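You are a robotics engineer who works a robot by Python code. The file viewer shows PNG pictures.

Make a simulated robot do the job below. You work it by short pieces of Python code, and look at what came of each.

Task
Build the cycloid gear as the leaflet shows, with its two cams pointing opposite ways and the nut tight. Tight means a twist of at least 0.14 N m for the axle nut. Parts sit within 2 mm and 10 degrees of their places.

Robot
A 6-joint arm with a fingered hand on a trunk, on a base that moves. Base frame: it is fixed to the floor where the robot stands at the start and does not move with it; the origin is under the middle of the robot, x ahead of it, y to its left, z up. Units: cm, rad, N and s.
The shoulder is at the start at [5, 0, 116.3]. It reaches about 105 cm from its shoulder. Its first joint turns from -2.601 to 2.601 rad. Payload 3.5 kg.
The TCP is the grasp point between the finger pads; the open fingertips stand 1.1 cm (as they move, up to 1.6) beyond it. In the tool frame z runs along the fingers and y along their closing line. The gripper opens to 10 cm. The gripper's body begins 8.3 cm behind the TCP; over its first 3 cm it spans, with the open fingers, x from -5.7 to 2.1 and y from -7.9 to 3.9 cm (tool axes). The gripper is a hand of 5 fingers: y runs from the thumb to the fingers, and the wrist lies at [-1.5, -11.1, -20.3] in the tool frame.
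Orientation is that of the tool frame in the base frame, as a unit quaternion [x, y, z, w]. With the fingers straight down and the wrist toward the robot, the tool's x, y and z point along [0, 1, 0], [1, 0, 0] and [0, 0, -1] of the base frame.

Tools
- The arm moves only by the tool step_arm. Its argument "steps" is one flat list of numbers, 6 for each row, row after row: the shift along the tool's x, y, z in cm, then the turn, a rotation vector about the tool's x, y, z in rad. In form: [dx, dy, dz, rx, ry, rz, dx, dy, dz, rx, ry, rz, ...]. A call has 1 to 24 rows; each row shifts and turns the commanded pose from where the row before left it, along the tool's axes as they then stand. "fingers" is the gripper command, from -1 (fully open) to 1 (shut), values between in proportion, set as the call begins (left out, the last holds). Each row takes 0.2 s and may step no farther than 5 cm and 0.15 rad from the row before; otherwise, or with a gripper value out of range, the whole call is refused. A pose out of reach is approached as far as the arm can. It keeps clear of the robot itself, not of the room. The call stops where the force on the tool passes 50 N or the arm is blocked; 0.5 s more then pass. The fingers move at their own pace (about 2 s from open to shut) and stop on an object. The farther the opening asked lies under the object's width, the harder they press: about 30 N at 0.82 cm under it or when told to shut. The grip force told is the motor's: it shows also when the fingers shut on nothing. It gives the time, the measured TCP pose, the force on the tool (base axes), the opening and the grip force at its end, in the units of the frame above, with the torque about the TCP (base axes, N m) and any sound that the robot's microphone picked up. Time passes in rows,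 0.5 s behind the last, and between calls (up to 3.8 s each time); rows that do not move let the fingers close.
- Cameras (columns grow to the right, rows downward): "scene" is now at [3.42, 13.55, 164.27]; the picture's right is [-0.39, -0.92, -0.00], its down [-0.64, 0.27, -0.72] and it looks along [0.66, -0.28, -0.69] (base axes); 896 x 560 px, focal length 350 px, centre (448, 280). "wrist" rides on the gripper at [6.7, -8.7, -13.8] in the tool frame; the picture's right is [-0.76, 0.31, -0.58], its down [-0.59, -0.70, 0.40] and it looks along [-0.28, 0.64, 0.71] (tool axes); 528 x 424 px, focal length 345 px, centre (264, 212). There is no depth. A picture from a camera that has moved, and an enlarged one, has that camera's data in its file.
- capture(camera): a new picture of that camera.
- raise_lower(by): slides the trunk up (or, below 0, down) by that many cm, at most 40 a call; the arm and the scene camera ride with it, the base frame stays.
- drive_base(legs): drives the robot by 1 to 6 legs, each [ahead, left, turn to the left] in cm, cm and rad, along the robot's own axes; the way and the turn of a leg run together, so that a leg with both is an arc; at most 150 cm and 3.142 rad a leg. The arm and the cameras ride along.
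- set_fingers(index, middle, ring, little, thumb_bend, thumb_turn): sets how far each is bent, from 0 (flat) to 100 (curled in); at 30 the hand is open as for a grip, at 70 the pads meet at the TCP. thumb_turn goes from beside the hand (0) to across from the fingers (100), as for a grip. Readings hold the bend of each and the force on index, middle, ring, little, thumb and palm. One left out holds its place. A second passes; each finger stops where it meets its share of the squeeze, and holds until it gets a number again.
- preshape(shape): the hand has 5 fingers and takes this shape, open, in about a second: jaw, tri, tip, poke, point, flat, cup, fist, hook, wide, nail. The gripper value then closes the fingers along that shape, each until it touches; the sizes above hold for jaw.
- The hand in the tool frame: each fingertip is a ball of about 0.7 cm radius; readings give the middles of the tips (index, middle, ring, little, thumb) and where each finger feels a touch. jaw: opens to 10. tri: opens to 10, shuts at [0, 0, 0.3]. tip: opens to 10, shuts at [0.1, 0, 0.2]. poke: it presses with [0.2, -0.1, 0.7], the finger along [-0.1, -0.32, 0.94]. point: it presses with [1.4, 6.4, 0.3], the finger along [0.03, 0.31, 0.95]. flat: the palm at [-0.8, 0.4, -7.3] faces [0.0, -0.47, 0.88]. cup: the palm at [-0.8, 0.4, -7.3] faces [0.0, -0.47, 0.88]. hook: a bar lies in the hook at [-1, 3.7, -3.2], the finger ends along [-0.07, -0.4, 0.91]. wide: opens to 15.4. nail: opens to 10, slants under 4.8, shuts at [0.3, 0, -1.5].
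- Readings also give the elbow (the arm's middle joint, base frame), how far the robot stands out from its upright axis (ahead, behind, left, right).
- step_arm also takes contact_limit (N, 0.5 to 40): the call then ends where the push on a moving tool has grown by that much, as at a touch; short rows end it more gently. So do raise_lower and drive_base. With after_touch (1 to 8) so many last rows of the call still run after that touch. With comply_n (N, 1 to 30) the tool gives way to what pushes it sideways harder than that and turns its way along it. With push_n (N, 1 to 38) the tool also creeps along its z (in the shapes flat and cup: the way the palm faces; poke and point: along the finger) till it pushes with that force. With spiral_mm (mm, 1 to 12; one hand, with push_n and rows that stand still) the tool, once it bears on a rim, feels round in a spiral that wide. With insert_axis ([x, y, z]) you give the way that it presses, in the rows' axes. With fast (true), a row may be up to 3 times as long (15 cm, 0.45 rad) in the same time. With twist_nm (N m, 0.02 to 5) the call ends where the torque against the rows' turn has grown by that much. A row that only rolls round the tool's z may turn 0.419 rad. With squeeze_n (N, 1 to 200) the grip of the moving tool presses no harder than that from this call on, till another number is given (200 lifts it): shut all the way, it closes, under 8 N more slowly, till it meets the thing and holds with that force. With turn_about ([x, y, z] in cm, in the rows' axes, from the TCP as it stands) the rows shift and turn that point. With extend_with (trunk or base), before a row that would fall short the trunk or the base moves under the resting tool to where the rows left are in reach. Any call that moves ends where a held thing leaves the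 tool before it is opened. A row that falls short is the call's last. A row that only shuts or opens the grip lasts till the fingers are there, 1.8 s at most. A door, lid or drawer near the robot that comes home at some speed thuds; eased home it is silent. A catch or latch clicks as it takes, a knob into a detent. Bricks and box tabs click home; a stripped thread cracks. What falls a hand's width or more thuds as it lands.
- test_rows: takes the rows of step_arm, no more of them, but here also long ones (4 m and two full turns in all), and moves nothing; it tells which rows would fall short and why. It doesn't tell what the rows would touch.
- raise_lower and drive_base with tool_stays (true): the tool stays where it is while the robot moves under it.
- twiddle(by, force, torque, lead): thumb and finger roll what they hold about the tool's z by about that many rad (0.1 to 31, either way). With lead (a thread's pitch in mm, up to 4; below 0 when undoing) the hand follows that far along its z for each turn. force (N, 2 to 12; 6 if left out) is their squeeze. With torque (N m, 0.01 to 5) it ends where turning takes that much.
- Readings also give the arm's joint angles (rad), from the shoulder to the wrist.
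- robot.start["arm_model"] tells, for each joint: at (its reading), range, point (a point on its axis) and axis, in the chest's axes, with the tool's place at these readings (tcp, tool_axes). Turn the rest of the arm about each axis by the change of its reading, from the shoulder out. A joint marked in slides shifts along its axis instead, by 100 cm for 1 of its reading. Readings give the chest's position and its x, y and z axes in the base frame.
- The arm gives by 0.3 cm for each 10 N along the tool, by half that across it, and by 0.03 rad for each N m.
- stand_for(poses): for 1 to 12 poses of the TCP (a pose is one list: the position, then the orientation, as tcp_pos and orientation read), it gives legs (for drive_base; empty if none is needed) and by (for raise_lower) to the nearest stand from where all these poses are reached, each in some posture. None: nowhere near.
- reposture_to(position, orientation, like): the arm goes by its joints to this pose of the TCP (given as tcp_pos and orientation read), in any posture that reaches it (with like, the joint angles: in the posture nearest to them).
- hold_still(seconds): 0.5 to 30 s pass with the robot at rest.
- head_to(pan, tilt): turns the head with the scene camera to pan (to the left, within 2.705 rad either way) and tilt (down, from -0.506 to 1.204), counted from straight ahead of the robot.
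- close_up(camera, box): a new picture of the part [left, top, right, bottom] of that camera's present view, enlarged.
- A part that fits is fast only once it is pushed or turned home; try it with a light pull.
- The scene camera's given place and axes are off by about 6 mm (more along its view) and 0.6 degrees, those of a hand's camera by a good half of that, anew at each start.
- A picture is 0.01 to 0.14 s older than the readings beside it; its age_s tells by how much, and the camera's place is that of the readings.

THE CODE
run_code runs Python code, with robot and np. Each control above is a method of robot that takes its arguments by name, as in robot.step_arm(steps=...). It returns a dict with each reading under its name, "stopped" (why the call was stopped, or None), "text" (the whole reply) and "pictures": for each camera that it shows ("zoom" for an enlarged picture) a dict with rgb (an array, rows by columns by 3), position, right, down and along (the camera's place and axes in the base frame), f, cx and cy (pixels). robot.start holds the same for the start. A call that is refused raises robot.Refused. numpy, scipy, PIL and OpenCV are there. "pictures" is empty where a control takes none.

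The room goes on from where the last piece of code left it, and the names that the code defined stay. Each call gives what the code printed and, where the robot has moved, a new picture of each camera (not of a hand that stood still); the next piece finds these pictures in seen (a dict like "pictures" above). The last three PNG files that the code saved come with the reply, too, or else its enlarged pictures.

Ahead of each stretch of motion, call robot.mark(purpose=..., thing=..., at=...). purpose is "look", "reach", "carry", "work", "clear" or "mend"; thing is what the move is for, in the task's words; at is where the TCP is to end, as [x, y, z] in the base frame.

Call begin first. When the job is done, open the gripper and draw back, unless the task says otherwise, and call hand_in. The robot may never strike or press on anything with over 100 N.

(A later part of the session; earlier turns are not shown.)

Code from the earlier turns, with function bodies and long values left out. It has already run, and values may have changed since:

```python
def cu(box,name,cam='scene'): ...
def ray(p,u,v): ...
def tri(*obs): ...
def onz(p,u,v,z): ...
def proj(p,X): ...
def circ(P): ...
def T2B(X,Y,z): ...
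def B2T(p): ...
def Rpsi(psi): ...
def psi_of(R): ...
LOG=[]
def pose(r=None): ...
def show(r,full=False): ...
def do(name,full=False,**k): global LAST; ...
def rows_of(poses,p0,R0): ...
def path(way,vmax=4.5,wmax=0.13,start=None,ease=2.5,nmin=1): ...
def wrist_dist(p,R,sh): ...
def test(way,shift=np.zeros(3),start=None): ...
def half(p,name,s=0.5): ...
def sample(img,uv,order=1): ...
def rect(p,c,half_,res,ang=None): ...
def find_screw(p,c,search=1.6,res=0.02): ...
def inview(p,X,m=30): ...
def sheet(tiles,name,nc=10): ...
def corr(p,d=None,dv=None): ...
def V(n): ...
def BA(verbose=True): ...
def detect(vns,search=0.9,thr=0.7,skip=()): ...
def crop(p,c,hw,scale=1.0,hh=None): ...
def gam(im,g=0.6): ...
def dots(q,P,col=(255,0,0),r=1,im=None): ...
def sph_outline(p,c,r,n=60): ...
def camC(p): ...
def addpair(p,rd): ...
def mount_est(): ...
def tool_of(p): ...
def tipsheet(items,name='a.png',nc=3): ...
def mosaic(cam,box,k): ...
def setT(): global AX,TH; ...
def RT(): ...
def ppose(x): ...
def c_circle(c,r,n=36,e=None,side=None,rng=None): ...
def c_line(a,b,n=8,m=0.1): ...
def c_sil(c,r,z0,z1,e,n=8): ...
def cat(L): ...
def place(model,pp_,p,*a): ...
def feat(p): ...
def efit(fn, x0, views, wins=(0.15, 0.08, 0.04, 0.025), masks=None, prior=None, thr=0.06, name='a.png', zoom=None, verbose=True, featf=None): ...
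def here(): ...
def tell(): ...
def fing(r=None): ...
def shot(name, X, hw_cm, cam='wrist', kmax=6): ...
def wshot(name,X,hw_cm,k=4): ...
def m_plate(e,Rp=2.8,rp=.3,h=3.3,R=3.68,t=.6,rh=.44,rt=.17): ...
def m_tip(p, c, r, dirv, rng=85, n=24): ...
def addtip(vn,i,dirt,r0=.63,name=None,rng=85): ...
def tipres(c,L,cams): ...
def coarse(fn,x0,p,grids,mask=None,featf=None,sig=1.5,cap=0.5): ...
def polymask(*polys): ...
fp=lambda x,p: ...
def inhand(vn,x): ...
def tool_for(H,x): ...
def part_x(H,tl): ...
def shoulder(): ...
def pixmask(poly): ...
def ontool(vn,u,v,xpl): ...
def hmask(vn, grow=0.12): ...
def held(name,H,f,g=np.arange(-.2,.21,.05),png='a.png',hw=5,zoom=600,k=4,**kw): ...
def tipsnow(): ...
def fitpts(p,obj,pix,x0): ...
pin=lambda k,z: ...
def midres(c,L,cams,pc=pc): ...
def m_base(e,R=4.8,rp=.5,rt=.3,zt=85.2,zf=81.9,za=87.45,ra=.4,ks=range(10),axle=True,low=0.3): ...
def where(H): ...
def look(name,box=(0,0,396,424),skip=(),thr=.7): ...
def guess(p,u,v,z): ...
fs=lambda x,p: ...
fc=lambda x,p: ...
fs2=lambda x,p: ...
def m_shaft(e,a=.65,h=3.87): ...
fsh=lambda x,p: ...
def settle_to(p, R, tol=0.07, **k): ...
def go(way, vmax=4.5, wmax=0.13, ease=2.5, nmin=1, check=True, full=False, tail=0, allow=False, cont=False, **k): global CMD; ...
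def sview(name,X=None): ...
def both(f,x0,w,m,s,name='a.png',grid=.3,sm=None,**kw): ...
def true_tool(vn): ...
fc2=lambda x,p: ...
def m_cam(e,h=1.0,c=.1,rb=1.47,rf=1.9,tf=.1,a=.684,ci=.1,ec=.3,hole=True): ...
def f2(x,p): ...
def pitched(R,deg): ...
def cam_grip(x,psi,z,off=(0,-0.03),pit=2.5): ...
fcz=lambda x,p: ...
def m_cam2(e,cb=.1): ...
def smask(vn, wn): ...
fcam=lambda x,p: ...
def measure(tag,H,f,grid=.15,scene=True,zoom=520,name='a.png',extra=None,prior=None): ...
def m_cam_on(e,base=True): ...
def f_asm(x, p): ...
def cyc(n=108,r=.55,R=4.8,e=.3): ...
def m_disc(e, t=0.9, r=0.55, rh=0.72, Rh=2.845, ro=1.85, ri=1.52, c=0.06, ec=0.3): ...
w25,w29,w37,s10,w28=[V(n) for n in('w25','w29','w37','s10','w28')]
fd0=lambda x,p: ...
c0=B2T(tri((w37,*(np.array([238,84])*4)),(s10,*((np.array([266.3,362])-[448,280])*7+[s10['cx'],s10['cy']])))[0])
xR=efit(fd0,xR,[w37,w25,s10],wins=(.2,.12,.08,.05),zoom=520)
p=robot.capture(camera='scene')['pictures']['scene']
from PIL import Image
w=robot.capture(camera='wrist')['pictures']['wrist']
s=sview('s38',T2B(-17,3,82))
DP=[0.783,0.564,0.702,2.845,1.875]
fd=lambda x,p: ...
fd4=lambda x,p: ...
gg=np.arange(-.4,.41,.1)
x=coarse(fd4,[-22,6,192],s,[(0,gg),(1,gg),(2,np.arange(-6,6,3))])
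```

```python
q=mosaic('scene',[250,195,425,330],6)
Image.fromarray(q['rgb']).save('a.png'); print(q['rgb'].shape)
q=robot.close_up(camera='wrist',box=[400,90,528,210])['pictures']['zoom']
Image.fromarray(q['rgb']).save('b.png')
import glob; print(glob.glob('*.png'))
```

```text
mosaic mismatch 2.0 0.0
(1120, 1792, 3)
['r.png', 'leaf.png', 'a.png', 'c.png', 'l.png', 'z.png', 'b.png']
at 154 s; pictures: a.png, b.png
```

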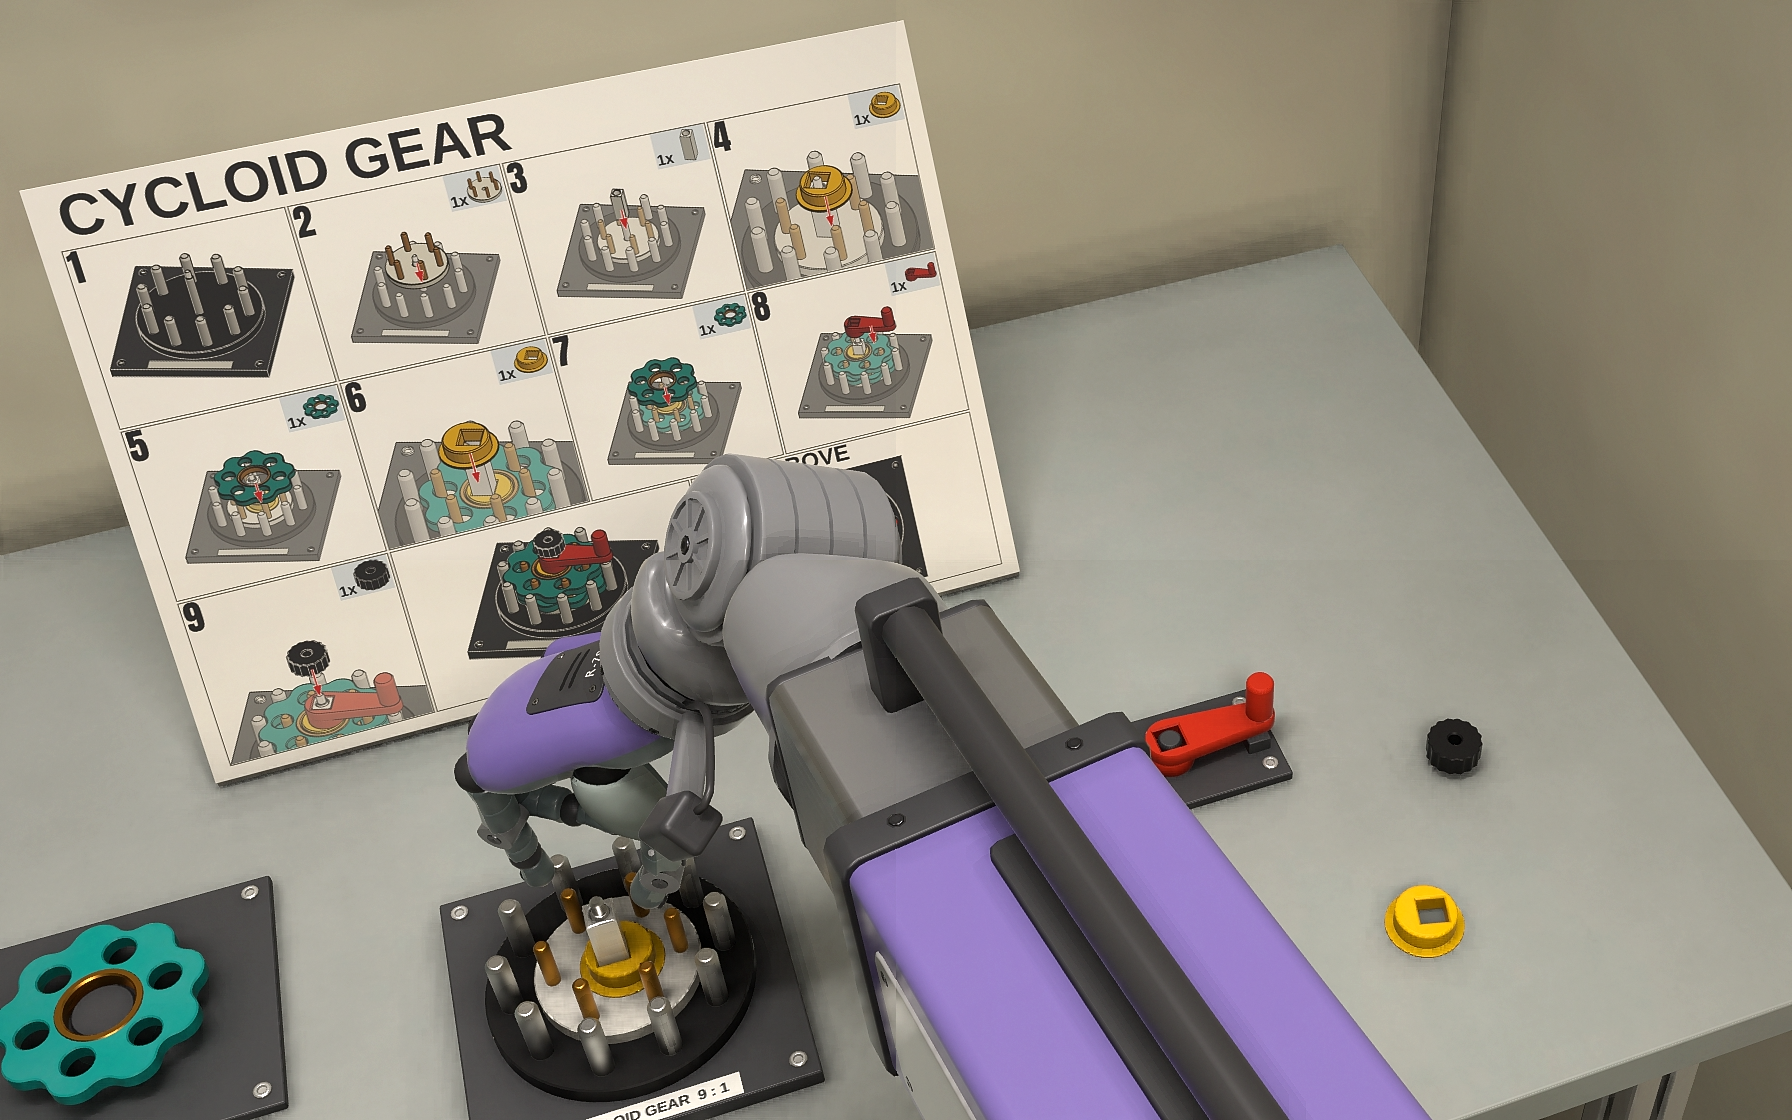

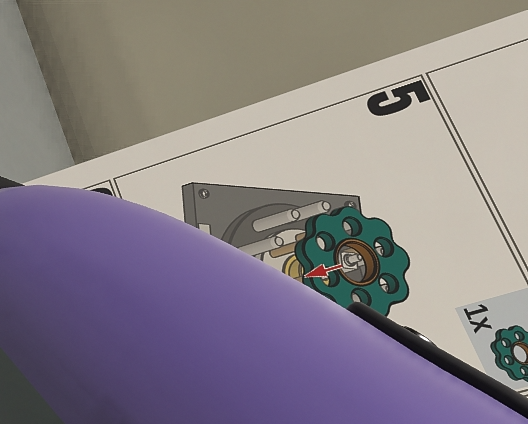

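```python
for i,(n,k,r) in enumerate(LOG):
    kk={a:b for a,b in k.items() if a not in('steps',)}
    print(i,n,kk,'| open',r['opening'],'bend',r['bend'],'tips',np.round(r['fingertips'],1).tolist() if i%1==0 else '')
```

```text
0.76} | open 7.13 bend [43.0, 92.0, 95.0, 98.0, 34.0, 97.0] tips [[0.1, 4.2, 0.3], [-0.9, -1.2, -3.4], [-2.4, -1.7, -4.4], [-3.3, -1.7, -5.3], [0.3, -5.2, 0.4]]
29 set_fingers {'middle': 84, 'ring': 100, 'little': 100} | open 8.72 bend [34.0, 85.0, 96.0, 100.0, 35.0, 99.0] tips [[0.1, 5.0, 0.0], [-0.9, -0.6, -2.3], [-2.4, -1.7, -4.4], [-3.2, -1.9, -5.5], [-0.2, -5.2, 0.2]]
30 preshape {'shape': 'tip'} | open 9.79 bend [30.0, 91.0, 94.0, 96.0, 32.0, 98.0] tips [[0.2, 5.6, -0.1], [-0.9, -1.1, -3.1], [-2.4, -1.8, -4.2], [-3.3, -1.6, -5.1], [0.0, -5.7, 0.2]]
31 step_arm {'contact_limit': 3, 'fingers': -0.85} | open 9.36 bend [33.0, 91.0, 94.0, 96.0, 32.0, 98.0] tips [[0.0, 5.2, -0.0], [-0.9, -1.2, -3.2], [-2.4, -1.8, -4.2], [-3.3, -1.6, -4.9], [0.0, -5.4, 0.3]]
32 step_arm {'fingers': 1, 'squeeze_n': 4, 'push_n': 2} | open 7.09 bend [42.0, 97.0, 99.0, 100.0, 41.0, 100.0] tips [[0.1, 4.1, 0.3], [-0.7, -1.5, -4.2], [-2.3, -1.9, -4.9], [-3.2, -1.8, -5.8], [-0.1, -4.3, 0.2]]
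33 step_arm {'push_n': 9} | open 7.07 bend [42.0, 98.0, 99.0, 100.0, 41.0, 100.0] tips [[0.0, 4.2, 0.3], [-0.8, -1.6, -4.3], [-2.4, -1.9, -5.0], [-3.2, -1.8, -5.8], [-0.1, -4.3, 0.2]]
34 step_arm {'push_n': 2.5, 'squeeze_n': 6} | open 6.97 bend [43.0, 100.0, 100.0, 100.0, 41.0, 100.0] tips [[0.0, 4.1, 0.4], [-0.8, -1.6, -4.8], [-2.3, -1.9, -5.5], [-3.2, -1.7, -6.4], [-0.1, -4.3, 0.3]]
35 step_arm {'push_n': 1.5, 'squeeze_n': 3} | open 6.16 bend [42.0, 97.0, 99.0, 100.0, 41.0, 100.0] tips [[0.0, 4.3, 0.3], [-0.8, -1.4, -4.2], [-2.2, -2.0, -5.0], [-3.2, -1.7, -5.6], [0.0, -4.2, 0.3]]
36 step_arm {'push_n': 6} | open 7.12 bend [42.0, 97.0, 99.0, 100.0, 41.0, 100.0] tips [[0.0, 4.1, 0.3], [-0.8, -1.4, -4.2], [-2.2, -2.0, -5.0], [-3.2, -1.7, -5.6], [0.0, -4.2, 0.3]]
37 step_arm {'push_n': 8} | open 7.19 bend [41.0, 97.0, 99.0, 100.0, 42.0, 100.0] tips [[0.0, 4.3, 0.3], [-0.8, -1.4, -4.2], [-2.2, -2.0, -5.0], [-3.2, -1.7, -5.6], [0.0, -4.1, 0.3]]
38 step_arm {'push_n': 6, 'squeeze_n': 16} | open 7.2 bend [43.0, 100.0, 100.0, 100.0, 42.0, 100.0] tips [[-0.0, 4.1, 0.3], [-0.7, -1.5, -4.9], [-2.2, -1.9, -5.5], [-3.2, -1.8, -6.1], [0.0, -4.1, 0.3]]
39 step_arm {} | open 7.13 bend [43.0, 100.0, 100.0, 100.0, 42.0, 100.0] tips [[-0.0, 4.1, 0.3], [-0.7, -1.5, -4.9], [-2.4, -1.9, -5.5], [-3.2, -1.8, -6.1], [0.0, -4.1, 0.3]]
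40 hold_still {'seconds': 3} | open 7.13 bend [43.0, 100.0, 100.0, 100.0, 42.0, 100.0] tips [[-0.0, 4.1, 0.3], [-0.7, -1.5, -4.9], [-2.4, -1.9, -5.5], [-3.2, -1.8, -6.1], [0.0, -4.1, 0.3]]
41 step_arm {} | open 7.11 bend [43.0, 100.0, 100.0, 100.0, 42.0, 100.0] tips [[-0.0, 4.1, 0.3], [-0.7, -1.5, -4.9], [-2.4, -1.9, -5.5], [-3.2, -1.8, -6.1], [0.0, -4.0, 0.3]]
42 step_arm {} | open 7.11 bend [43.0, 100.0, 100.0, 100.0, 42.0, 100.0] tips [[-0.0, 4.1, 0.3], [-0.7, -1.5, -4.9], [-2.4, -1.9, -5.5], [-3.2, -1.8, -6.1], [0.0, -4.0, 0.3]]
43 step_arm {'contact_limit': 3} | open 7.11 bend [43.0, 100.0, 100.0, 100.0, 42.0, 100.0] tips [[-0.0, 4.1, 0.3], [-0.7, -1.5, -4.9], [-2.4, -1.9, -5.5], [-3.2, -1.8, -6.1], [0.0, -4.0, 0.3]]
44 step_arm {'contact_limit': 3} | open 6.2 bend [43.0, 100.0, 100.0, 100.0, 42.0, 100.0] tips [[-0.0, 4.1, 0.3], [-0.7, -1.5, -4.9], [-2.4, -1.9, -5.5], [-3.2, -1.8, -6.1], [0.0, -4.1, 0.3]]
45 step_arm {'contact_limit': 4} | open 6.2 bend [43.0, 100.0, 100.0, 100.0, 42.0, 100.0] tips [[-0.0, 4.1, 0.3], [-0.7, -1.5, -4.9], [-2.4, -1.9, -5.5], [-3.2, -1.8, -6.1], [-0.1, -3.9, 0.3]]
46 step_arm {'fingers': -0.8} | open 9.55 bend [36.0, 89.0, 93.0, 96.0, 34.0, 98.0] tips [[0.1, 5.1, 0.1], [-0.8, -1.0, -2.9], [-2.4, -1.6, -4.1], [-3.3, -1.5, -4.9], [-0.0, -5.3, 0.3]]
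47 step_arm {'contact_limit': 8} | open 9.55 bend [36.0, 91.0, 93.0, 96.0, 34.0, 98.0] tips [[0.1, 5.1, 0.1], [-1.0, -1.3, -3.2], [-2.4, -1.6, -4.1], [-3.3, -1.5, -4.9], [-0.0, -5.3, 0.3]]
48 step_arm {'fingers': 0.35} | open 2.78 bend [55.0, 91.0, 94.0, 96.0, 57.0, 100.0] tips [[0.0, 2.3, 0.4], [-1.0, -1.3, -3.2], [-2.3, -1.7, -4.1], [-3.2, -1.5, -5.0], [0.0, -2.4, 0.3]]
49 step_arm {} | open 2.8 bend [55.0, 91.0, 94.0, 96.0, 57.0, 100.0] tips [[0.0, 2.3, 0.4], [-1.0, -1.3, -3.2], [-2.3, -1.7, -4.1], [-3.2, -1.5, -5.0], [0.0, -2.4, 0.3]]
50 step_arm {'fingers': 0.5} | open 3.04 bend [62.0, 91.0, 93.0, 96.0, 60.0, 100.0] tips [[0.1, 1.8, 0.3], [-1.0, -1.3, -3.2], [-2.4, -1.8, -4.0], [-3.2, -1.5, -5.0], [-0.0, -2.0, 0.2]]
51 step_arm {'fingers': 1, 'squeeze_n': 12} | open 1.93 bend [66.0, 97.0, 99.0, 100.0, 66.0, 100.0] tips [[0.0, 1.2, 0.3], [-0.8, -1.5, -4.1], [-2.3, -1.9, -4.8], [-3.2, -1.9, -5.9], [-0.1, -1.0, 0.1]]
52 step_arm {} | open 1.87 bend [66.0, 100.0, 100.0, 100.0, 66.0, 100.0] tips [[0.0, 1.2, 0.3], [-0.8, -1.6, -4.9], [-2.3, -2.0, -5.5], [-3.1, -1.6, -6.3], [-0.1, -1.0, 0.1]]
53 step_arm {'contact_limit': 3} | open 1.87 bend [66.0, 100.0, 100.0, 100.0, 66.0, 100.0] tips [[0.0, 1.2, 0.3], [-0.8, -1.6, -4.9], [-2.3, -2.0, -5.5], [-3.1, -1.6, -6.3], [-0.1, -1.0, 0.1]]
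54 step_arm {'contact_limit': 4} | open 1.86 bend [66.0, 100.0, 100.0, 100.0, 66.0, 100.0] tips [[0.0, 1.2, 0.3], [-0.8, -1.6, -4.9], [-2.2, -1.9, -5.5], [-3.1, -1.6, -6.3], [-0.1, -1.0, 0.1]]
55 step_arm {'fingers': 0.55} | open 2.28 bend [65.0, 100.0, 100.0, 100.0, 65.0, 100.0] tips [[0.1, 1.5, 0.4], [-0.8, -1.6, -4.9], [-2.2, -1.9, -5.5], [-3.1, -1.6, -6.3], [0.0, -1.2, 0.2]]
56 step_arm {} | open 2.17 bend [59.0, 92.0, 95.0, 98.0, 61.0, 100.0] tips [[-0.0, 1.8, 0.4], [-0.9, -1.2, -3.4], [-2.2, -1.8, -4.4], [-3.4, -1.6, -5.3], [-0.1, -1.9, 0.3]]
57 drive_base {'legs': [[-5.784245485608264, -22.326293342594635, -0.23]]} | open 2.21 bend [59.0, 91.0, 94.0, 96.0, 61.0, 100.0] tips [[-0.0, 1.8, 0.4], [-0.9, -1.2, -3.2], [-2.3, -1.7, -4.1], [-3.3, -1.6, -4.9], [-0.1, -1.9, 0.3]]
58 step_arm {'fingers': 0.05} | open 4.52 bend [51.0, 91.0, 94.0, 96.0, 53.0, 100.0] tips [[-0.0, 3.0, 0.4], [-0.9, -1.2, -3.2], [-2.3, -1.7, -4.1], [-3.3, -1.6, -4.9], [0.1, -3.2, 0.2]]
59 step_arm {'contact_limit': 2.5, 'fingers': 0.15} | open 4.25 bend [52.0, 91.0, 93.0, 96.0, 52.0, 100.0] tips [[-0.0, 2.8, 0.4], [-0.9, -1.1, -3.3], [-2.3, -1.7, -4.1], [-3.3, -1.6, -4.9], [0.0, -2.9, 0.2]]
60 step_arm {} | open 4.22 bend [52.0, 91.0, 93.0, 96.0, 52.0, 100.0] tips [[-0.0, 2.8, 0.4], [-0.9, -1.1, -3.3], [-2.3, -1.7, -4.1], [-3.3, -1.6, -4.9], [0.0, -2.9, 0.2]]
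61 step_arm {'fingers': 1, 'squeeze_n': 5, 'push_n': 3} | open 2.34 bend [60.0, 100.0, 100.0, 100.0, 59.0, 100.0] tips [[0.1, 1.8, 0.4], [-0.9, -1.5, -4.6], [-2.3, -2.0, -5.2], [-3.2, -1.7, -6.0], [-0.0, -2.2, 0.3]]
62 step_arm {'squeeze_n': 14, 'push_n': 4} | open 2.5 bend [61.0, 100.0, 100.0, 100.0, 59.0, 100.0] tips [[-0.0, 1.7, 0.4], [-0.8, -1.5, -4.9], [-2.2, -1.9, -5.4], [-3.2, -1.7, -6.2], [-0.0, -2.2, 0.3]]
63 step_arm {} | open 2.46 bend [61.0, 100.0, 100.0, 100.0, 59.0, 100.0] tips [[-0.0, 1.7, 0.4], [-0.8, -1.5, -4.9], [-2.2, -1.9, -5.6], [-3.2, -1.7, -6.2], [0.1, -2.2, 0.4]]
64 step_arm {} | open 2.2 bend [60.0, 100.0, 100.0, 100.0, 59.0, 100.0] tips [[-0.0, 1.7, 0.4], [-0.8, -1.5, -4.9], [-2.3, -2.0, -5.5], [-3.2, -1.7, -6.2], [0.0, -2.1, 0.3]]
65 step_arm {'contact_limit': 2.5} | open 2.2 bend [60.0, 100.0, 100.0, 100.0, 59.0, 100.0] tips [[-0.0, 1.7, 0.4], [-0.8, -1.5, -4.9], [-2.3, -2.0, -5.5], [-3.2, -1.7, -6.2], [0.0, -2.1, 0.3]]
66 step_arm {'contact_limit': 2.5} | open 2.19 bend [60.0, 100.0, 100.0, 100.0, 59.0, 100.0] tips [[-0.1, 1.6, 0.3], [-0.8, -1.5, -4.9], [-2.3, -2.0, -5.5], [-3.2, -1.7, -6.2], [0.0, -2.2, 0.4]]
67 step_arm {'contact_limit': 3.5} | open 2.18 bend [60.0, 100.0, 100.0, 100.0, 60.0, 100.0] tips [[-0.1, 1.6, 0.3], [-0.8, -1.5, -4.9], [-2.3, -2.0, -5.5], [-3.2, -1.7, -6.2], [0.0, -2.2, 0.4]]
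68 step_arm {'fingers': 0.3} | open 3.58 bend [54.0, 93.0, 95.0, 97.0, 55.0, 100.0] tips [[0.0, 2.4, 0.4], [-0.8, -1.3, -3.5], [-2.4, -1.7, -4.3], [-3.3, -1.5, -5.2], [0.0, -2.6, 0.2]]
69 step_arm {'contact_limit': 8} | open 3.47 bend [54.0, 91.0, 94.0, 96.0, 56.0, 100.0] tips [[0.0, 2.4, 0.4], [-0.8, -1.1, -3.3], [-2.4, -1.7, -4.1], [-3.3, -1.5, -4.8], [0.0, -2.6, 0.3]]
at 154 s; pictures: none, as the robot has not moved
```

```python
for i in list(range(42,48))+list(range(53,56))+list(range(65,70)):
    n,k,r=LOG[i]; p,R=pose(r)
    print(i,n,{a:b for a,b in k.items() if a!='steps'},'T',np.round(B2T(p),2),'psi %.1f'%psi_of(R),'zax',np.round(np.degrees(RT().T@R[:,2])[:2],1),'stop',r['stopped'],'F',r['wrist_force'],'ff',r['finger forces'])
    print('    axle top in tool',np.round(R.T@(T2B(0,0,87.5)-p),2), {a:b for a,b in r.items() if a not in robot.start and a!='pictures'})
print(LOG[45][2]['text'])
```

```text
42 step_arm {} T [ 0.17  0.02 88.59] psi 126.6 zax [0.9 1.5] stop None F [-0.1, 0.4, -0.1] ff [13.4, 0.0, 0.1, 0.1, 13.5, 0.0]
    axle top in tool [0.18 0.08 1.09] {'touch': [[0.03, 3.73, 0.34], None, None, None, [0.16, -3.56, 0.25]], "joints allow a turn about the tool's z of": [0.0, -1.92]}
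43 step_arm {'contact_limit': 3} T [ 0.06 -0.11 87.25] psi 126.7 zax [0.7 1.4] stop None F [0.4, -0.2, -0.9] ff [13.4, 0.0, 0.0, 0.0, 13.6, 0.1]
    axle top in tool [-0.02  0.13 -0.25] {'touch': [[0.06, 3.7, 0.29], None, None, None, [0.1, -3.58, 0.3]], "joints allow a turn about the tool's z of": [0.0, -1.92]}
44 step_arm {'contact_limit': 3} T [ 0.09  0.   83.95] psi 126.7 zax [0.7 1.4] stop stopped in row 10: the force on the tool changed by as much as was asked; the commanded pose now lies on the row's line, as far along as the tool got F [0.3, -0.8, -0.2] ff [13.4, 1.1, 0.0, 0.0, 13.8, 0.0]
    axle top in tool [-0.02  0.09 -3.55] {'touch': [[-0.01, 3.65, 0.36], [-0.39, 0.19, -3.46], None, None, [0.16, -3.62, 0.28]], "joints allow a turn about the tool's z of": [0.175, -2.269], 'stopped in row 10': "the force on the tool changed by as much as was asked; the commanded pose now lies on the row's line, as far along as the tool got"}
45 step_arm {'contact_limit': 4} T [ 0.09 -0.01 83.94] psi 126.6 zax [0.7 1.6] stop stopped in row 2: the force on the tool changed by as much as was asked; the commanded pose now lies on the row's line, as far along as the tool got F [1.8, -1.6, 0.5] ff [13.5, 2.0, 0.1, 0.0, 13.5, 0.1]
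    axle top in tool [-0.03  0.11 -3.56] {'touch': [[-0.04, 3.65, 0.33], [-0.47, 0.24, -3.53], None, None, [0.1, -3.5, 0.32]], "joints allow a turn about the tool's z of": [0.175, -2.269], 'stopped in row 2': "the force on the tool changed by as much as was asked; the commanded pose now lies on the row's line, as far along as the tool got"}
46 step_arm {'fingers': -0.8} T [ 0.09 -0.02 84.21] psi 126.6 zax [0.7 1.6] stop None F [0.4, -1.0, -0.1] ff [0.0, 1.7, 0.0, 0.0, 0.0, 0.0]
    axle top in tool [-0.03  0.13 -3.29] {'mean force': [0.39, -2.31, 1.68], 'touch': [None, [-0.37, 0.04, -2.59], None, None, None], "joints allow a turn about the tool's z of": [0.175, -2.269]}
47 step_arm {'contact_limit': 8} T [ 0.32 -0.08 89.96] psi 126.1 zax [0. 0.] stop None F [0.0, 0.9, -0.3] ff [0.1, 0.0, 0.0, 0.0, 0.0, 0.0]
    axle top in tool [0.22 0.25 2.46] {"joints allow a turn about the tool's z of": [0.0, -1.745]}
53 step_arm {'contact_limit': 3} T [ 0.11 -0.25 89.5 ] psi 179.3 zax [-4.6 -0.3] stop None F [0.1, -0.1, -0.6] ff [7.9, 0.0, 0.0, 0.1, 8.1, 0.0]
    axle top in tool [-0.26 -0.05  2.  ] {'touch': [[0.15, 0.95, 0.21], None, None, None, [0.09, -0.41, 0.2]], "joints allow a turn about the tool's z of": [1.047, -0.698]}
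54 step_arm {'contact_limit': 4} T [ 0.3  -0.25 86.08] psi 179.3 zax [-4.6 -0.3] stop stopped in row 10: the force on the tool changed by as much as was asked; the commanded pose now lies on the row's line, as far along as the tool got F [0.5, -1.8, 1.5] ff [7.6, 0.1, 0.1, 0.0, 8.6, 0.0]
    axle top in tool [-0.24  0.41 -1.39] {'touch': [[0.12, 0.92, 0.18], None, None, None, [0.05, -0.37, 0.22]], "joints allow a turn about the tool's z of": [1.047, -0.873], 'stopped in row 10': "the force on the tool changed by as much as was asked; the commanded pose now lies on the row's line, as far along as the tool got"}
55 step_arm {'fingers': 0.55} T [ 0.28 -0.29 86.06] psi 179.3 zax [-4.6 -0.3] stop None F [-0.2, 0.2, -0.2] ff [0.2, 0.1, 0.1, 0.0, 0.4, 0.0]
    axle top in tool [-0.27  0.39 -1.42] {'mean force': [1.06, -1.13, 0.47], 'touch': [None, None, None, None, [0.05, -0.45, 0.21]], "joints allow a turn about the tool's z of": [1.047, -0.873]}
65 step_arm {'contact_limit': 2.5} T [ 0.21  0.15 88.12] psi 144.9 zax [ 0.3 -1.7] stop None F [0.3, -0.4, -1.2] ff [13.8, 0.1, 0.0, 0.1, 13.8, 0.0]
    axle top in tool [0.23 0.1  0.62] {'touch': [[0.04, 1.29, 0.42], None, None, None, [-0.02, -1.66, 0.23]], "joints allow a turn about the tool's z of": [2.967, -1.745]}
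66 step_arm {'contact_limit': 2.5} T [ 0.13  0.06 86.65] psi 144.4 zax [-0.  -1.5] stop None F [0.2, 0.7, -0.6] ff [13.6, 0.1, 0.0, 0.0, 13.6, 0.0]
    axle top in tool [ 0.14  0.06 -0.85] {'touch': [[0.01, 1.35, 0.36], None, None, None, [-0.03, -1.68, 0.27]], "joints allow a turn about the tool's z of": [3.142, -1.745]}
67 step_arm {'contact_limit': 3.5} T [ 0.22  0.06 84.01] psi 144.4 zax [-0.  -1.5] stop stopped in row 10: the force on the tool changed by as much as was asked; the commanded pose now lies on the row's line, as far along as the tool got F [0.1, 0.6, 0.4] ff [13.8, 0.0, 0.0, 0.0, 14.2, 0.1]
    axle top in tool [ 0.25  0.09 -3.49] {'touch': [[0.08, 1.36, 0.44], None, None, None, [0.12, -1.71, 0.27]], "joints allow a turn about the tool's z of": [3.142, -1.92], 'stopped in row 10': "the force on the tool changed by as much as was asked; the commanded pose now lies on the row's line, as far along as the tool got"}
68 step_arm {'fingers': 0.3} T [ 0.06  0.22 84.07] psi 144.4 zax [-0.  -1.5] stop None F [2.8, 1.8, 1.5] ff [0.1, 0.7, 0.1, 0.0, 3.3, 0.1]
    axle top in tool [ 0.29 -0.13 -3.42] {'mean force': [1.13, 0.82, 0.7], 'touch': [None, [-0.58, 0.05, -2.72], None, None, [0.13, -4.43, -1.18]], "joints allow a turn about the tool's z of": [3.142, -1.92]}
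69 step_arm {'contact_limit': 8} T [ 0.32 -0.06 89.59] psi 147.8 zax [-0.  -0.1] stop None F [-0.1, -0.3, 0.1] ff [0.0, 0.0, 0.1, 0.0, 0.0, 0.1]
    axle top in tool [0.12 0.3  2.09] {"joints allow a turn about the tool's z of": [3.142, -1.745]}
time_s: 104.1
tcp_pos: [70.3, -16.04, 83.94]
orientation: [0.56, 0.828, -0.001, 0.015]
wrist_force: [1.8, -1.6, 0.5]
moment: [0.04, 0.08, -0.02]
opening: 6.2
finger_force: 15.8
shape: tip
bend: [43.0, 100.0, 100.0, 100.0, 42.0, 100.0]
finger forces: [13.5, 2.0, 0.1, 0.0, 13.5, 0.1]
fingertips: [[-0.04, 4.08, 0.29], [-0.72, -1.54, -4.88], [-2.35, -1.88, -5.52], [-3.21, -1.83, -6.13], [-0.07, -3.92, 0.28]]
touch: [[-0.04, 3.65, 0.33], [-0.47, 0.24, -3.53], -, -, [0.1, -3.5, 0.32]]
joint angles: [0.524, 1.328, 0.0, 0.017, 0.611, -0.96, -1.176]
elbow: [51.66, -15.97, 106.56]
joints allow a turn about the tool's z of: [0.175, -2.269]
trunk travel left (down, up): [-65.8, 5.2]
robot x, y, heading: [13.06, 3.0, 0.004]
stands out: [61.9, 34.4, 31.0, 31.0]
chest position: [13.1, 3.06, 116.26]
chest axes: [[1.0, 0.0001, -0.0005], [-0.0001, 1.0, 0.0], [0.0005, 0.0, 1.0]]
head pan, tilt: [-0.396, 0.766]
stopped in row 2: the force on the tool changed by as much as was asked; the commanded pose now lies on the row's line, as far along as the tool got
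at 154 s; pictures: none, as the robot has not moved
```

```python
xL=np.array([-33.958,6.009,81.763,17.01,0,0]); xRr=np.array([-21.971,6.004,81.763,192.0,0,0])
def disc_grip(x,ang,dz=0.,pit=0.5,valley_index=True,zb=.21):
    # pinch line at disc-frame angle ang (index side); dz above the grip height
    o,Ro=ppose(x); u=Ro@np.array([np.cos(np.radians(ang)),np.sin(np.radians(ang)),0])
    c=o+Ro@[0,0,.37]+u*(-.3 if valley_index else .3)
    R=pitched(Rpsi(x[3]+ang),pit); return c-R@np.array([.03,0,zb])+[0,0,dz],R
pg,Rg=disc_grip(xL,160); print(B2T(pg),psi_of(Rg),wrist_dist(pg,Rg,shoulder()))
print('index, thumb ball z',(pg+Rg@[0,4.7,.17])[2],(pg+Rg@[0,-4.75,.25])[2])
ph,Rh_=disc_grip(xL,160,2.3)
way=[(T2B(-6,1.0,91.0),Rpsi(153)),(T2B(-26,4.8,89.0),Rpsi(172)),(ph,Rh_)]
rows,_=path(way,3.5,.13,here(),2.5,1); print(len(rows)//6, robot.test_rows(steps=rows)['text'][:200])
robot.mark(purpose='reach',thing='lower cycloid disc',at=[float(v) for v in pg])
r=go(way,vmax=3.5,fingers=-1); fing()
```

```text
[-33.659   6.023  82.343] 177.01 77.83791726888099
index, thumb ball z 82.13198376008023 82.13445256669472
12 every row is in reach
fingertips at the last pose, as now bent (base frame): [[85.5, 17.5, 84.5], [85.2, 13.8, 88.1], [86.5, 12.8, 89.0], [87.4, 12.7, 89.8], [83.9, 12.6, 84.6]]
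t 157.9 stop: None tcp [84.69 15.19 84.86] T [-33.775   5.972  84.86 ] psi 177.12 z-axis [ 0.  0. -1.] F [-0.2, -0.5, -0.6] M [0.01, 0.04, 0.02] open 9.99 grip 0.0
bend [30.0, 91.0, 94.0, 96.0, 28.0, 98.0] ff [0.1, 0.1, 0.0, 0.1, 0.0, 0.1] tips [[0.0, 5.47, -0.15], [-0.85, -1.09, -3.27], [-2.43, -1.74, -4.1], [-3.33, -1.5, -4.85], [0.03, -5.8, 0.3]]
   joints allow a turn about the tool's z of : [2.269, -0.349]
at 158 s; pictures: scene, wrist
```

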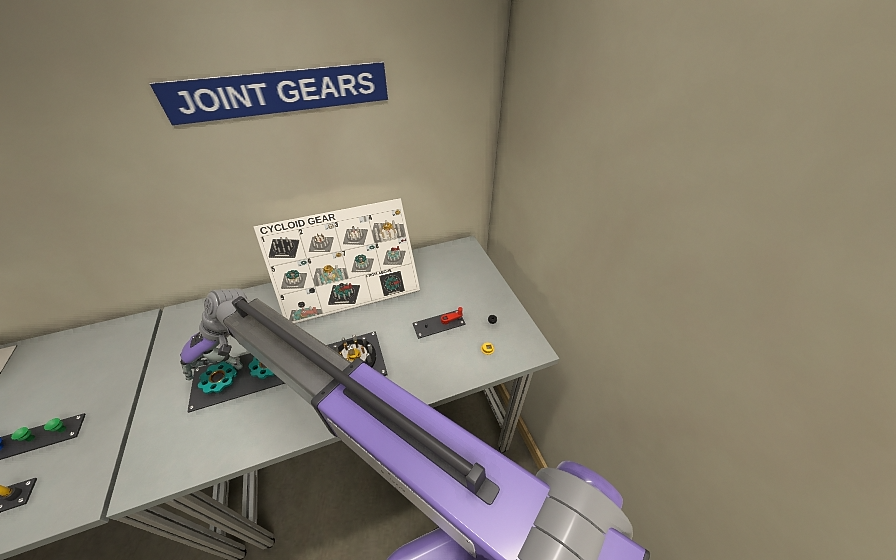

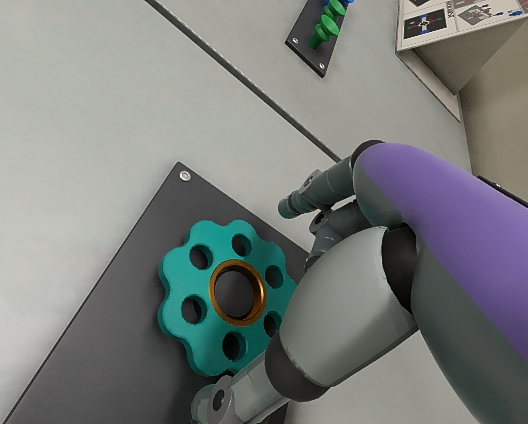

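```python
w,m=look('w39')
x=efit(fd4,[xL[0],xL[1],xL[3]],[w],wins=(.12,.08,.05,.04),masks=[m],name='a.png',zoom=700)
tp,Rt=true_tool('w39'); print('tool',B2T(tp),psi_of(Rt),np.degrees(RT().T@Rt[:,2])[:2]); tell()
print('wanted hover',B2T(ph),psi_of(Rh_),np.degrees(RT().T@Rh_[:,2])[:2])
# the crank, nut and cam are in clear view of the head camera now
s=sview('s39',T2B(25,2,81))
q=crop(s,proj(s,T2B(30.5,4,82)),330,1.4); Image.fromarray(gam(q['rgb'],.8)).save('b.png')
```

```text
w39 marks ['dFL']
  view shift [-0.106 -0.003 -0.01 ] [ 0.002 -0.025 -0.002]
  pts 372 matched 304 inliers 300 rms mm 0.081
  x [-33.964   6.031  16.957] 
  sd [0.003 0.002 0.055]
tool [-33.754   6.041  84.832] 177.23833020877657 [ 0.098 -0.155]
tool T [-33.788   6.134  84.889] psi 177.23 z-axis(T) deg [ 0.085 -0.138]
wanted hover [-33.646   5.989  84.643] 177.04941321278574 [ 0.499 -0.026]
s39 marks ['bBR', 'bFR', 'cBL', 'cFL', 'cFR']
  view shift [-0.     0.     0.003] [-0.001 -0.002 -0.   ]
at 158 s; pictures: a.png, b.png
```

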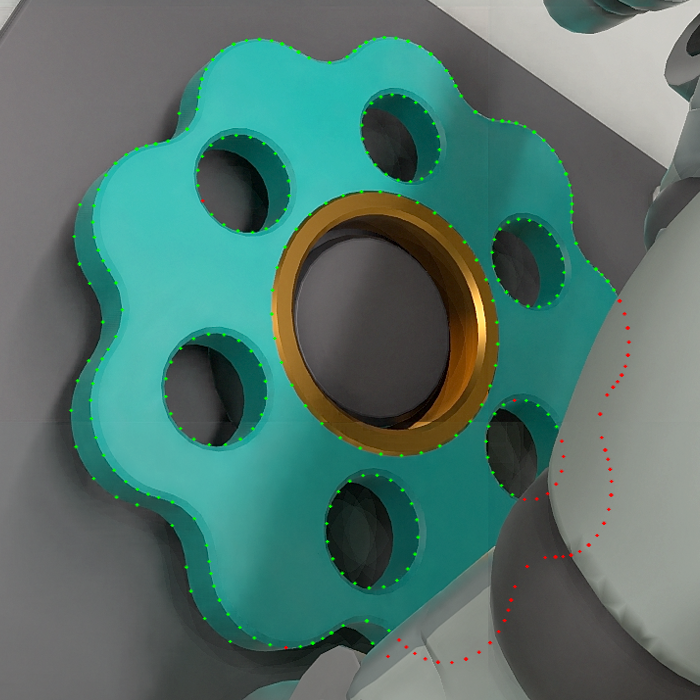

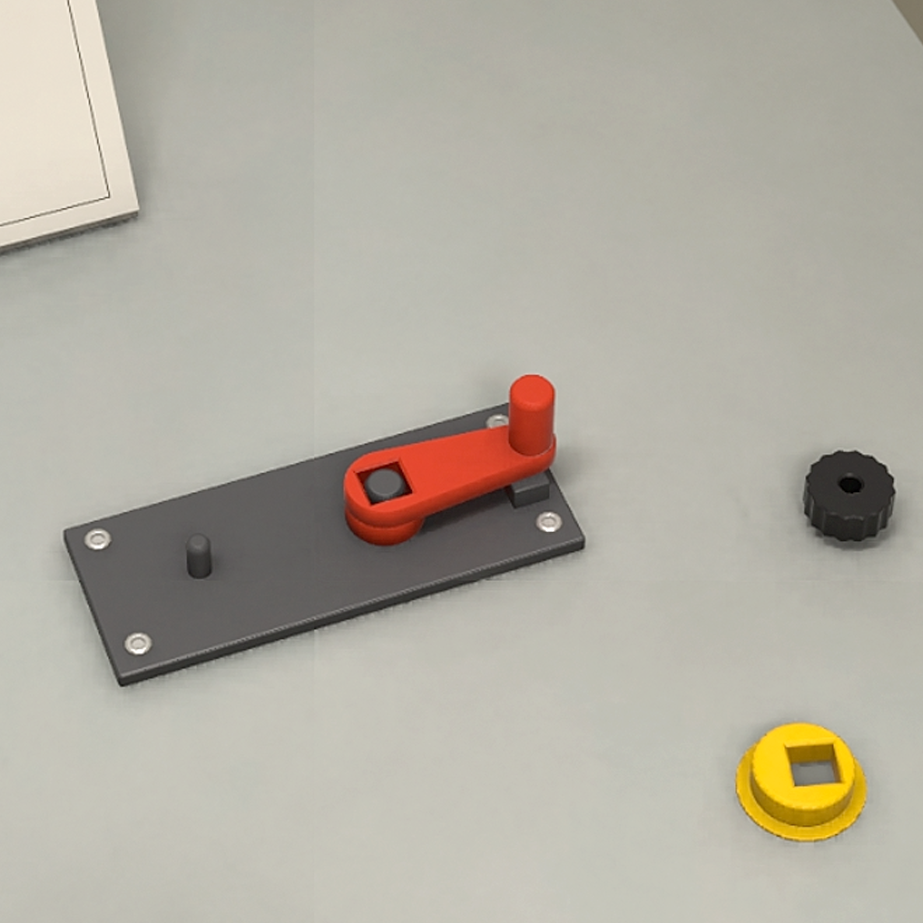

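```python
CMD=true_tool('w39')
xL=np.array([-33.961,6.02,81.763,17.0,0,0])
pg,Rg=disc_grip(xL,160)
r=go([(pg,Rg)],vmax=.6,cont=True,contact_limit=2.5,fingers=-0.9); fing()
```

```text
t 159.6 stop: None tcp [84.71 14.88 82.51] T [-33.467   6.035  82.51 ] psi 177.16 z-axis [ 0.002 -0.014 -1.   ] F [-0.6, -0.3, 0.5] M [0.01, 0.02, 0.05] open 9.59 grip 0.1
bend [32.0, 91.0, 93.0, 96.0, 32.0, 98.0] ff [0.0, 0.1, 0.0, 0.0, 0.0, 0.1] tips [[0.02, 5.24, -0.03], [-0.88, -1.16, -3.33], [-2.39, -1.61, -4.03], [-3.3, -1.6, -4.89], [-0.06, -5.59, 0.32]]
   joints allow a turn about the tool's z of : [2.269, -0.349]
at 160 s; pictures: scene, wrist
```

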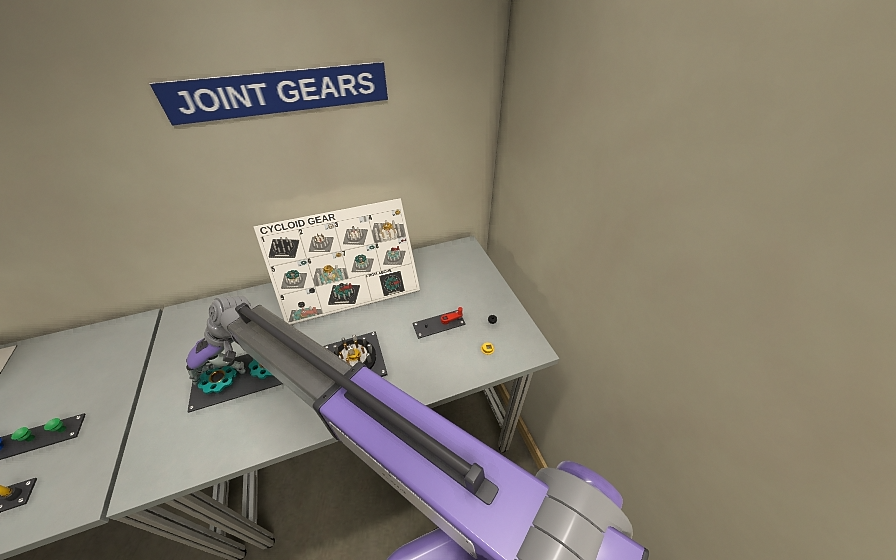

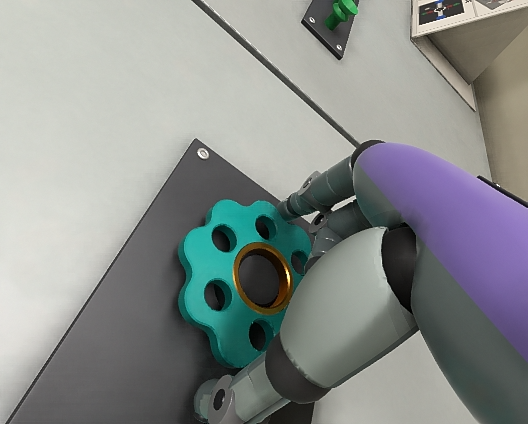

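```python
w,m=look('w40')
x=efit(fd,xL,[w],wins=(.12,.08,.05,.04),masks=[m],name='a.png',zoom=700)
H=inhand('w40',x); print('disc in hand',H[0], 'normal',H[1][:,2], 'x-axis',H[1][:,0])
tp,Rt=true_tool('w40'); print('tool',B2T(tp),psi_of(Rt),np.degrees(RT().T@Rt[:,2])[:2]); tell(); print('want',B2T(pg))
for nm,y,z in(('index',4.7,.17),('thumb',-4.75,.25)):
    print(nm,'in disc frame',H[1].T@(np.array([0.03,y,z])-H[0]))
s=sview('s40',T2B(-20,3,82)); q=crop(s,proj(s,T2B(-34,6,83)),230,2); Image.fromarray(gam(q['rgb'],.8)).save('b.png')
```

```text
w40 marks ['dFL']
  view shift [-0.029 -0.043 -0.01 ] [ 0.016 -0.013  0.001]
  pts 372 matched 251 inliers 249 rms mm 0.068
  x [-34.078   6.039  81.644  16.925   0.025  -0.043] 
  sd [0.01  0.006 0.015 0.072 0.143 0.114]
disc in hand [0.068 0.407 0.64 ] normal [-0.002 -0.014 -1.   ] x-axis [-0.337 -0.941  0.014]
tool [-33.677   6.086  82.29 ] 177.22611705737506 [0.844 0.121]
tool T [-33.656   6.14   82.284] psi 177.21 z-axis(T) deg [0.85  0.135]
want [-33.658   6.007  82.343]
index in disc frame [-4.035  1.484  0.41 ]
thumb in disc frame [ 4.863 -1.701  0.461]
s40 marks ['bBL', 'bBR', 'bFR', 'dFL']
  view shift [-0.     0.001  0.004] [-0.003  0.005 -0.002]
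at 160 s; pictures: a.png, b.png
```

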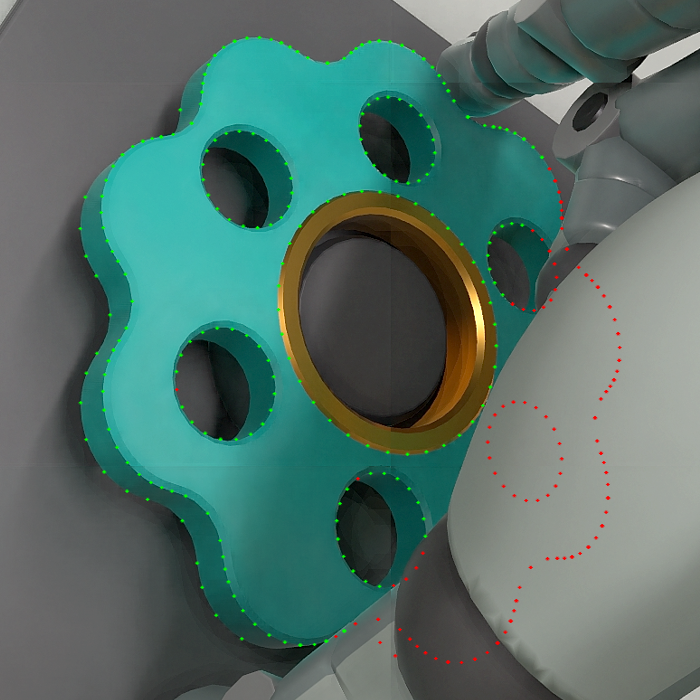

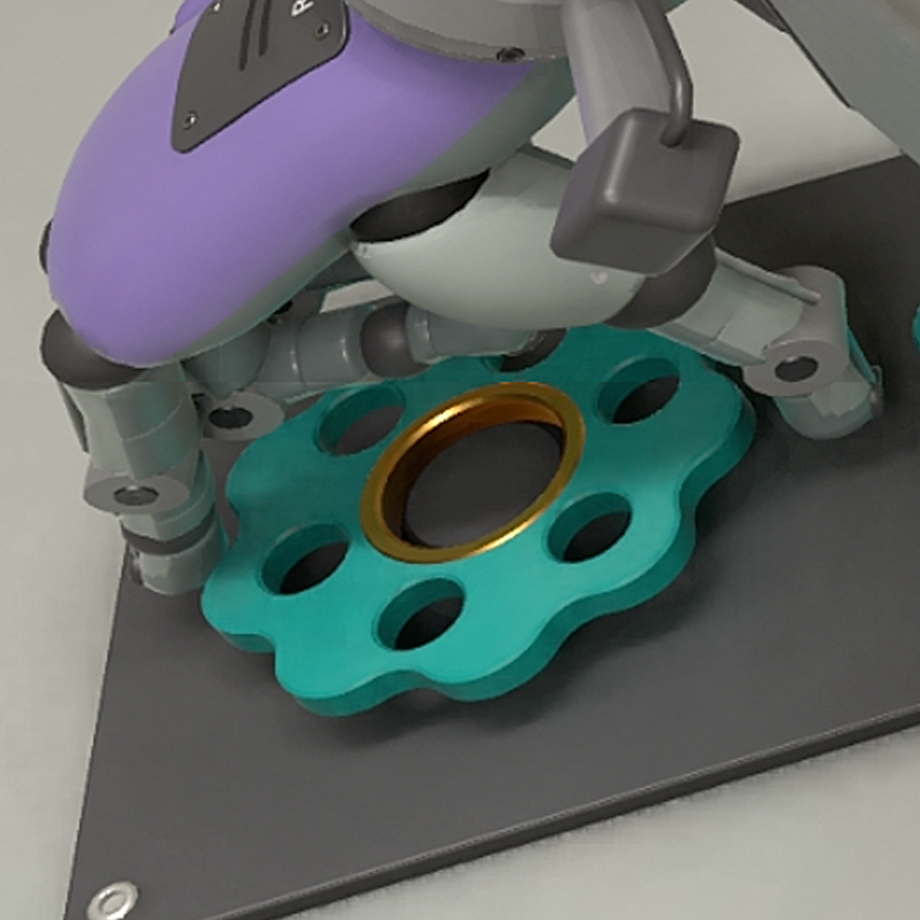

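```python
r=do('step_arm',steps=[0.]*6*2,fingers=1,squeeze_n=6); fing()
r=do('step_arm',steps=[0.]*6*2,squeeze_n=14); fing()
```

```text
t 161.0 stop: None tcp [84.71 14.89 82.56] T [-33.473   6.004  82.56 ] psi 177.19 z-axis [ 0.002 -0.014 -1.   ] F [-0.4, -0.2, 0.3] M [0.03, 0.02, -0.03] open 8.26 grip 5.9
bend [37.0, 95.0, 96.0, 99.0, 37.0, 99.0] ff [6.1, 0.0, 0.0, 0.0, 5.7, 0.0] tips [[-0.03, 4.77, 0.21], [-0.87, -1.47, -3.73], [-2.26, -1.87, -4.49], [-3.24, -1.68, -5.37], [0.01, -4.78, 0.27]]
   mean force : [0.24, 0.14, 0.17]
   touch : [[0.16, 4.25, -0.06], None, None, None, [-0.02, -4.26, 0.26]]
   joints allow a turn about the tool's z of : [2.269, -0.349]
t 161.9 stop: None tcp [84.67 15.04 82.57] T [-33.608   5.927  82.57 ] psi 177.19 z-axis [ 0.002 -0.014 -1.   ] F [0.4, 0.6, 0.4] M [0.02, -0.01, 0.01] open 8.31 grip 14.0
bend [38.0, 100.0, 100.0, 100.0, 38.0, 99.0] ff [14.2, 0.0, 0.0, 0.0, 13.5, 0.1] tips [[0.07, 4.67, 0.2], [-0.83, -1.59, -4.78], [-2.25, -1.89, -5.42], [-3.25, -1.78, -6.16], [0.01, -4.78, 0.27]]
   mean force : [0.23, 0.12, 0.85]
   touch : [[0.11, 4.26, -0.1], None, None, None, [-0.13, -4.3, 0.31]]
   joints allow a turn about the tool's z of : [2.269, -0.349]
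at 162 s; pictures: scene, wrist
```

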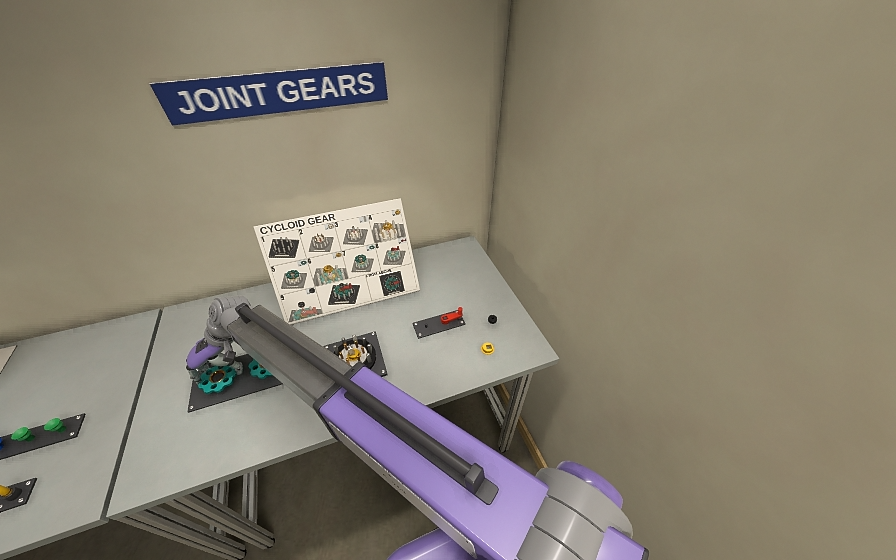

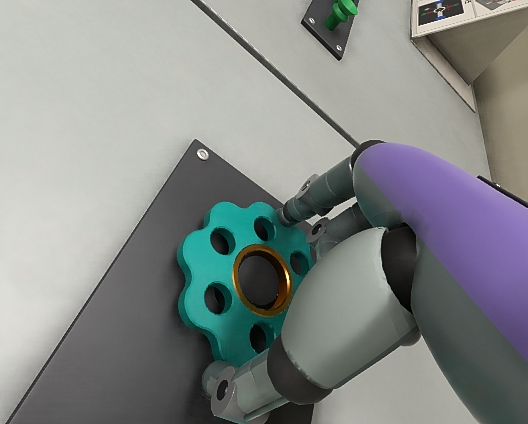

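```python
robot.mark(purpose='carry',thing='lower cycloid disc',at=[float(v) for v in T2B(0.55,-0.1,83.45)])
p,R=here()
r=go([(p+[0,0,1.8],R)],vmax=.6); fing()
```

```text
t 163.2 stop: None tcp [84.73 15.03 84.17] T [-33.613   5.988  84.17 ] psi 177.19 z-axis [ 0.002 -0.014 -1.   ] F [0.2, -0.4, -1.4] M [0.03, 0.0, 0.0] open 8.28 grip 13.7
bend [38.0, 100.0, 100.0, 100.0, 38.0, 99.0] ff [13.9, 0.0, 0.0, 0.0, 13.5, 0.0] tips [[0.07, 4.67, 0.2], [-0.82, -1.51, -4.99], [-2.31, -2.09, -5.49], [-3.24, -1.61, -6.25], [0.01, -4.78, 0.27]]
   touch : [[0.1, 4.21, -0.08], None, None, None, [-0.08, -4.33, 0.29]]
   joints allow a turn about the tool's z of : [2.269, -0.349]
at 163 s; pictures: scene, wrist
```

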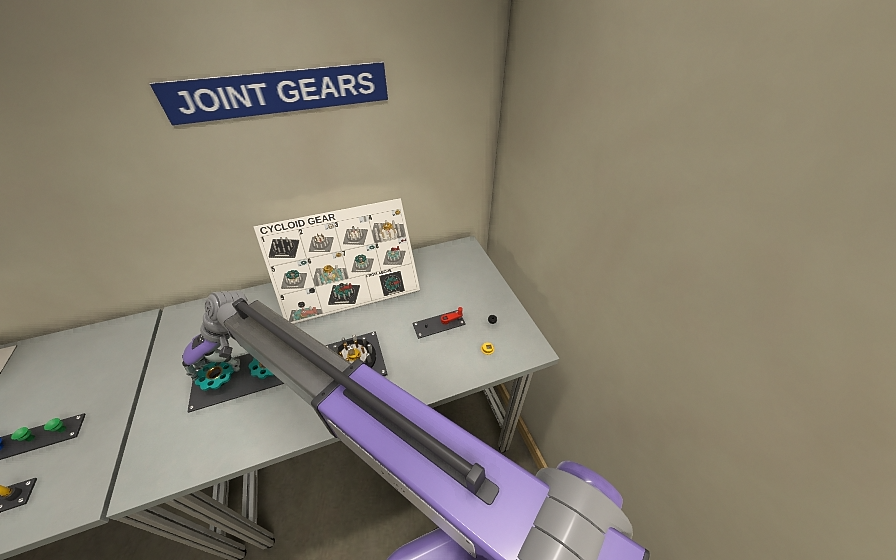

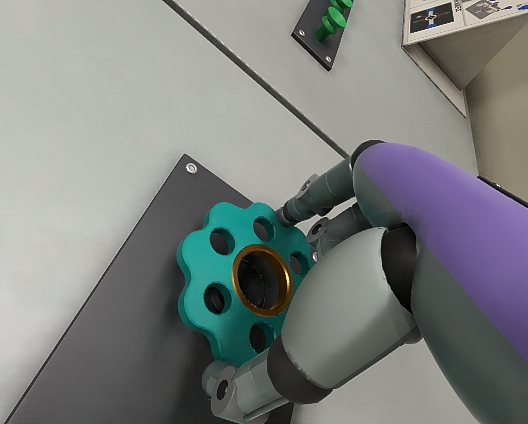

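```python
x,H=held('w41',H,fd,hw=6,zoom=700)
print('normal',H[1][:,2], 'x-axis',H[1][:,0])
s=sview('s41',T2B(-20,3,82)); q=crop(s,proj(s,T2B(-34,6,84.5)),230,2); Image.fromarray(gam(q['rgb'],.8)).save('b.png')
```

```text
pts 372 matched 222 inliers 220 rms mm 0.063
  x [-34.      5.915  83.547  18.011   0.667  -0.838] 
  sd [0.012 0.007 0.018 0.071 0.146 0.131]
in hand [0.046 0.292 0.673] turn vs before deg [ 0.81  -0.565 -1.072]
normal [ 0.007  0.    -1.   ] x-axis [-0.355 -0.935 -0.003]
s41 marks ['bBR', 'bFR', 'dFL']
  view shift [-0.001  0.002  0.004] [-0.002  0.004 -0.002]
at 163 s; pictures: a.png, b.png
```

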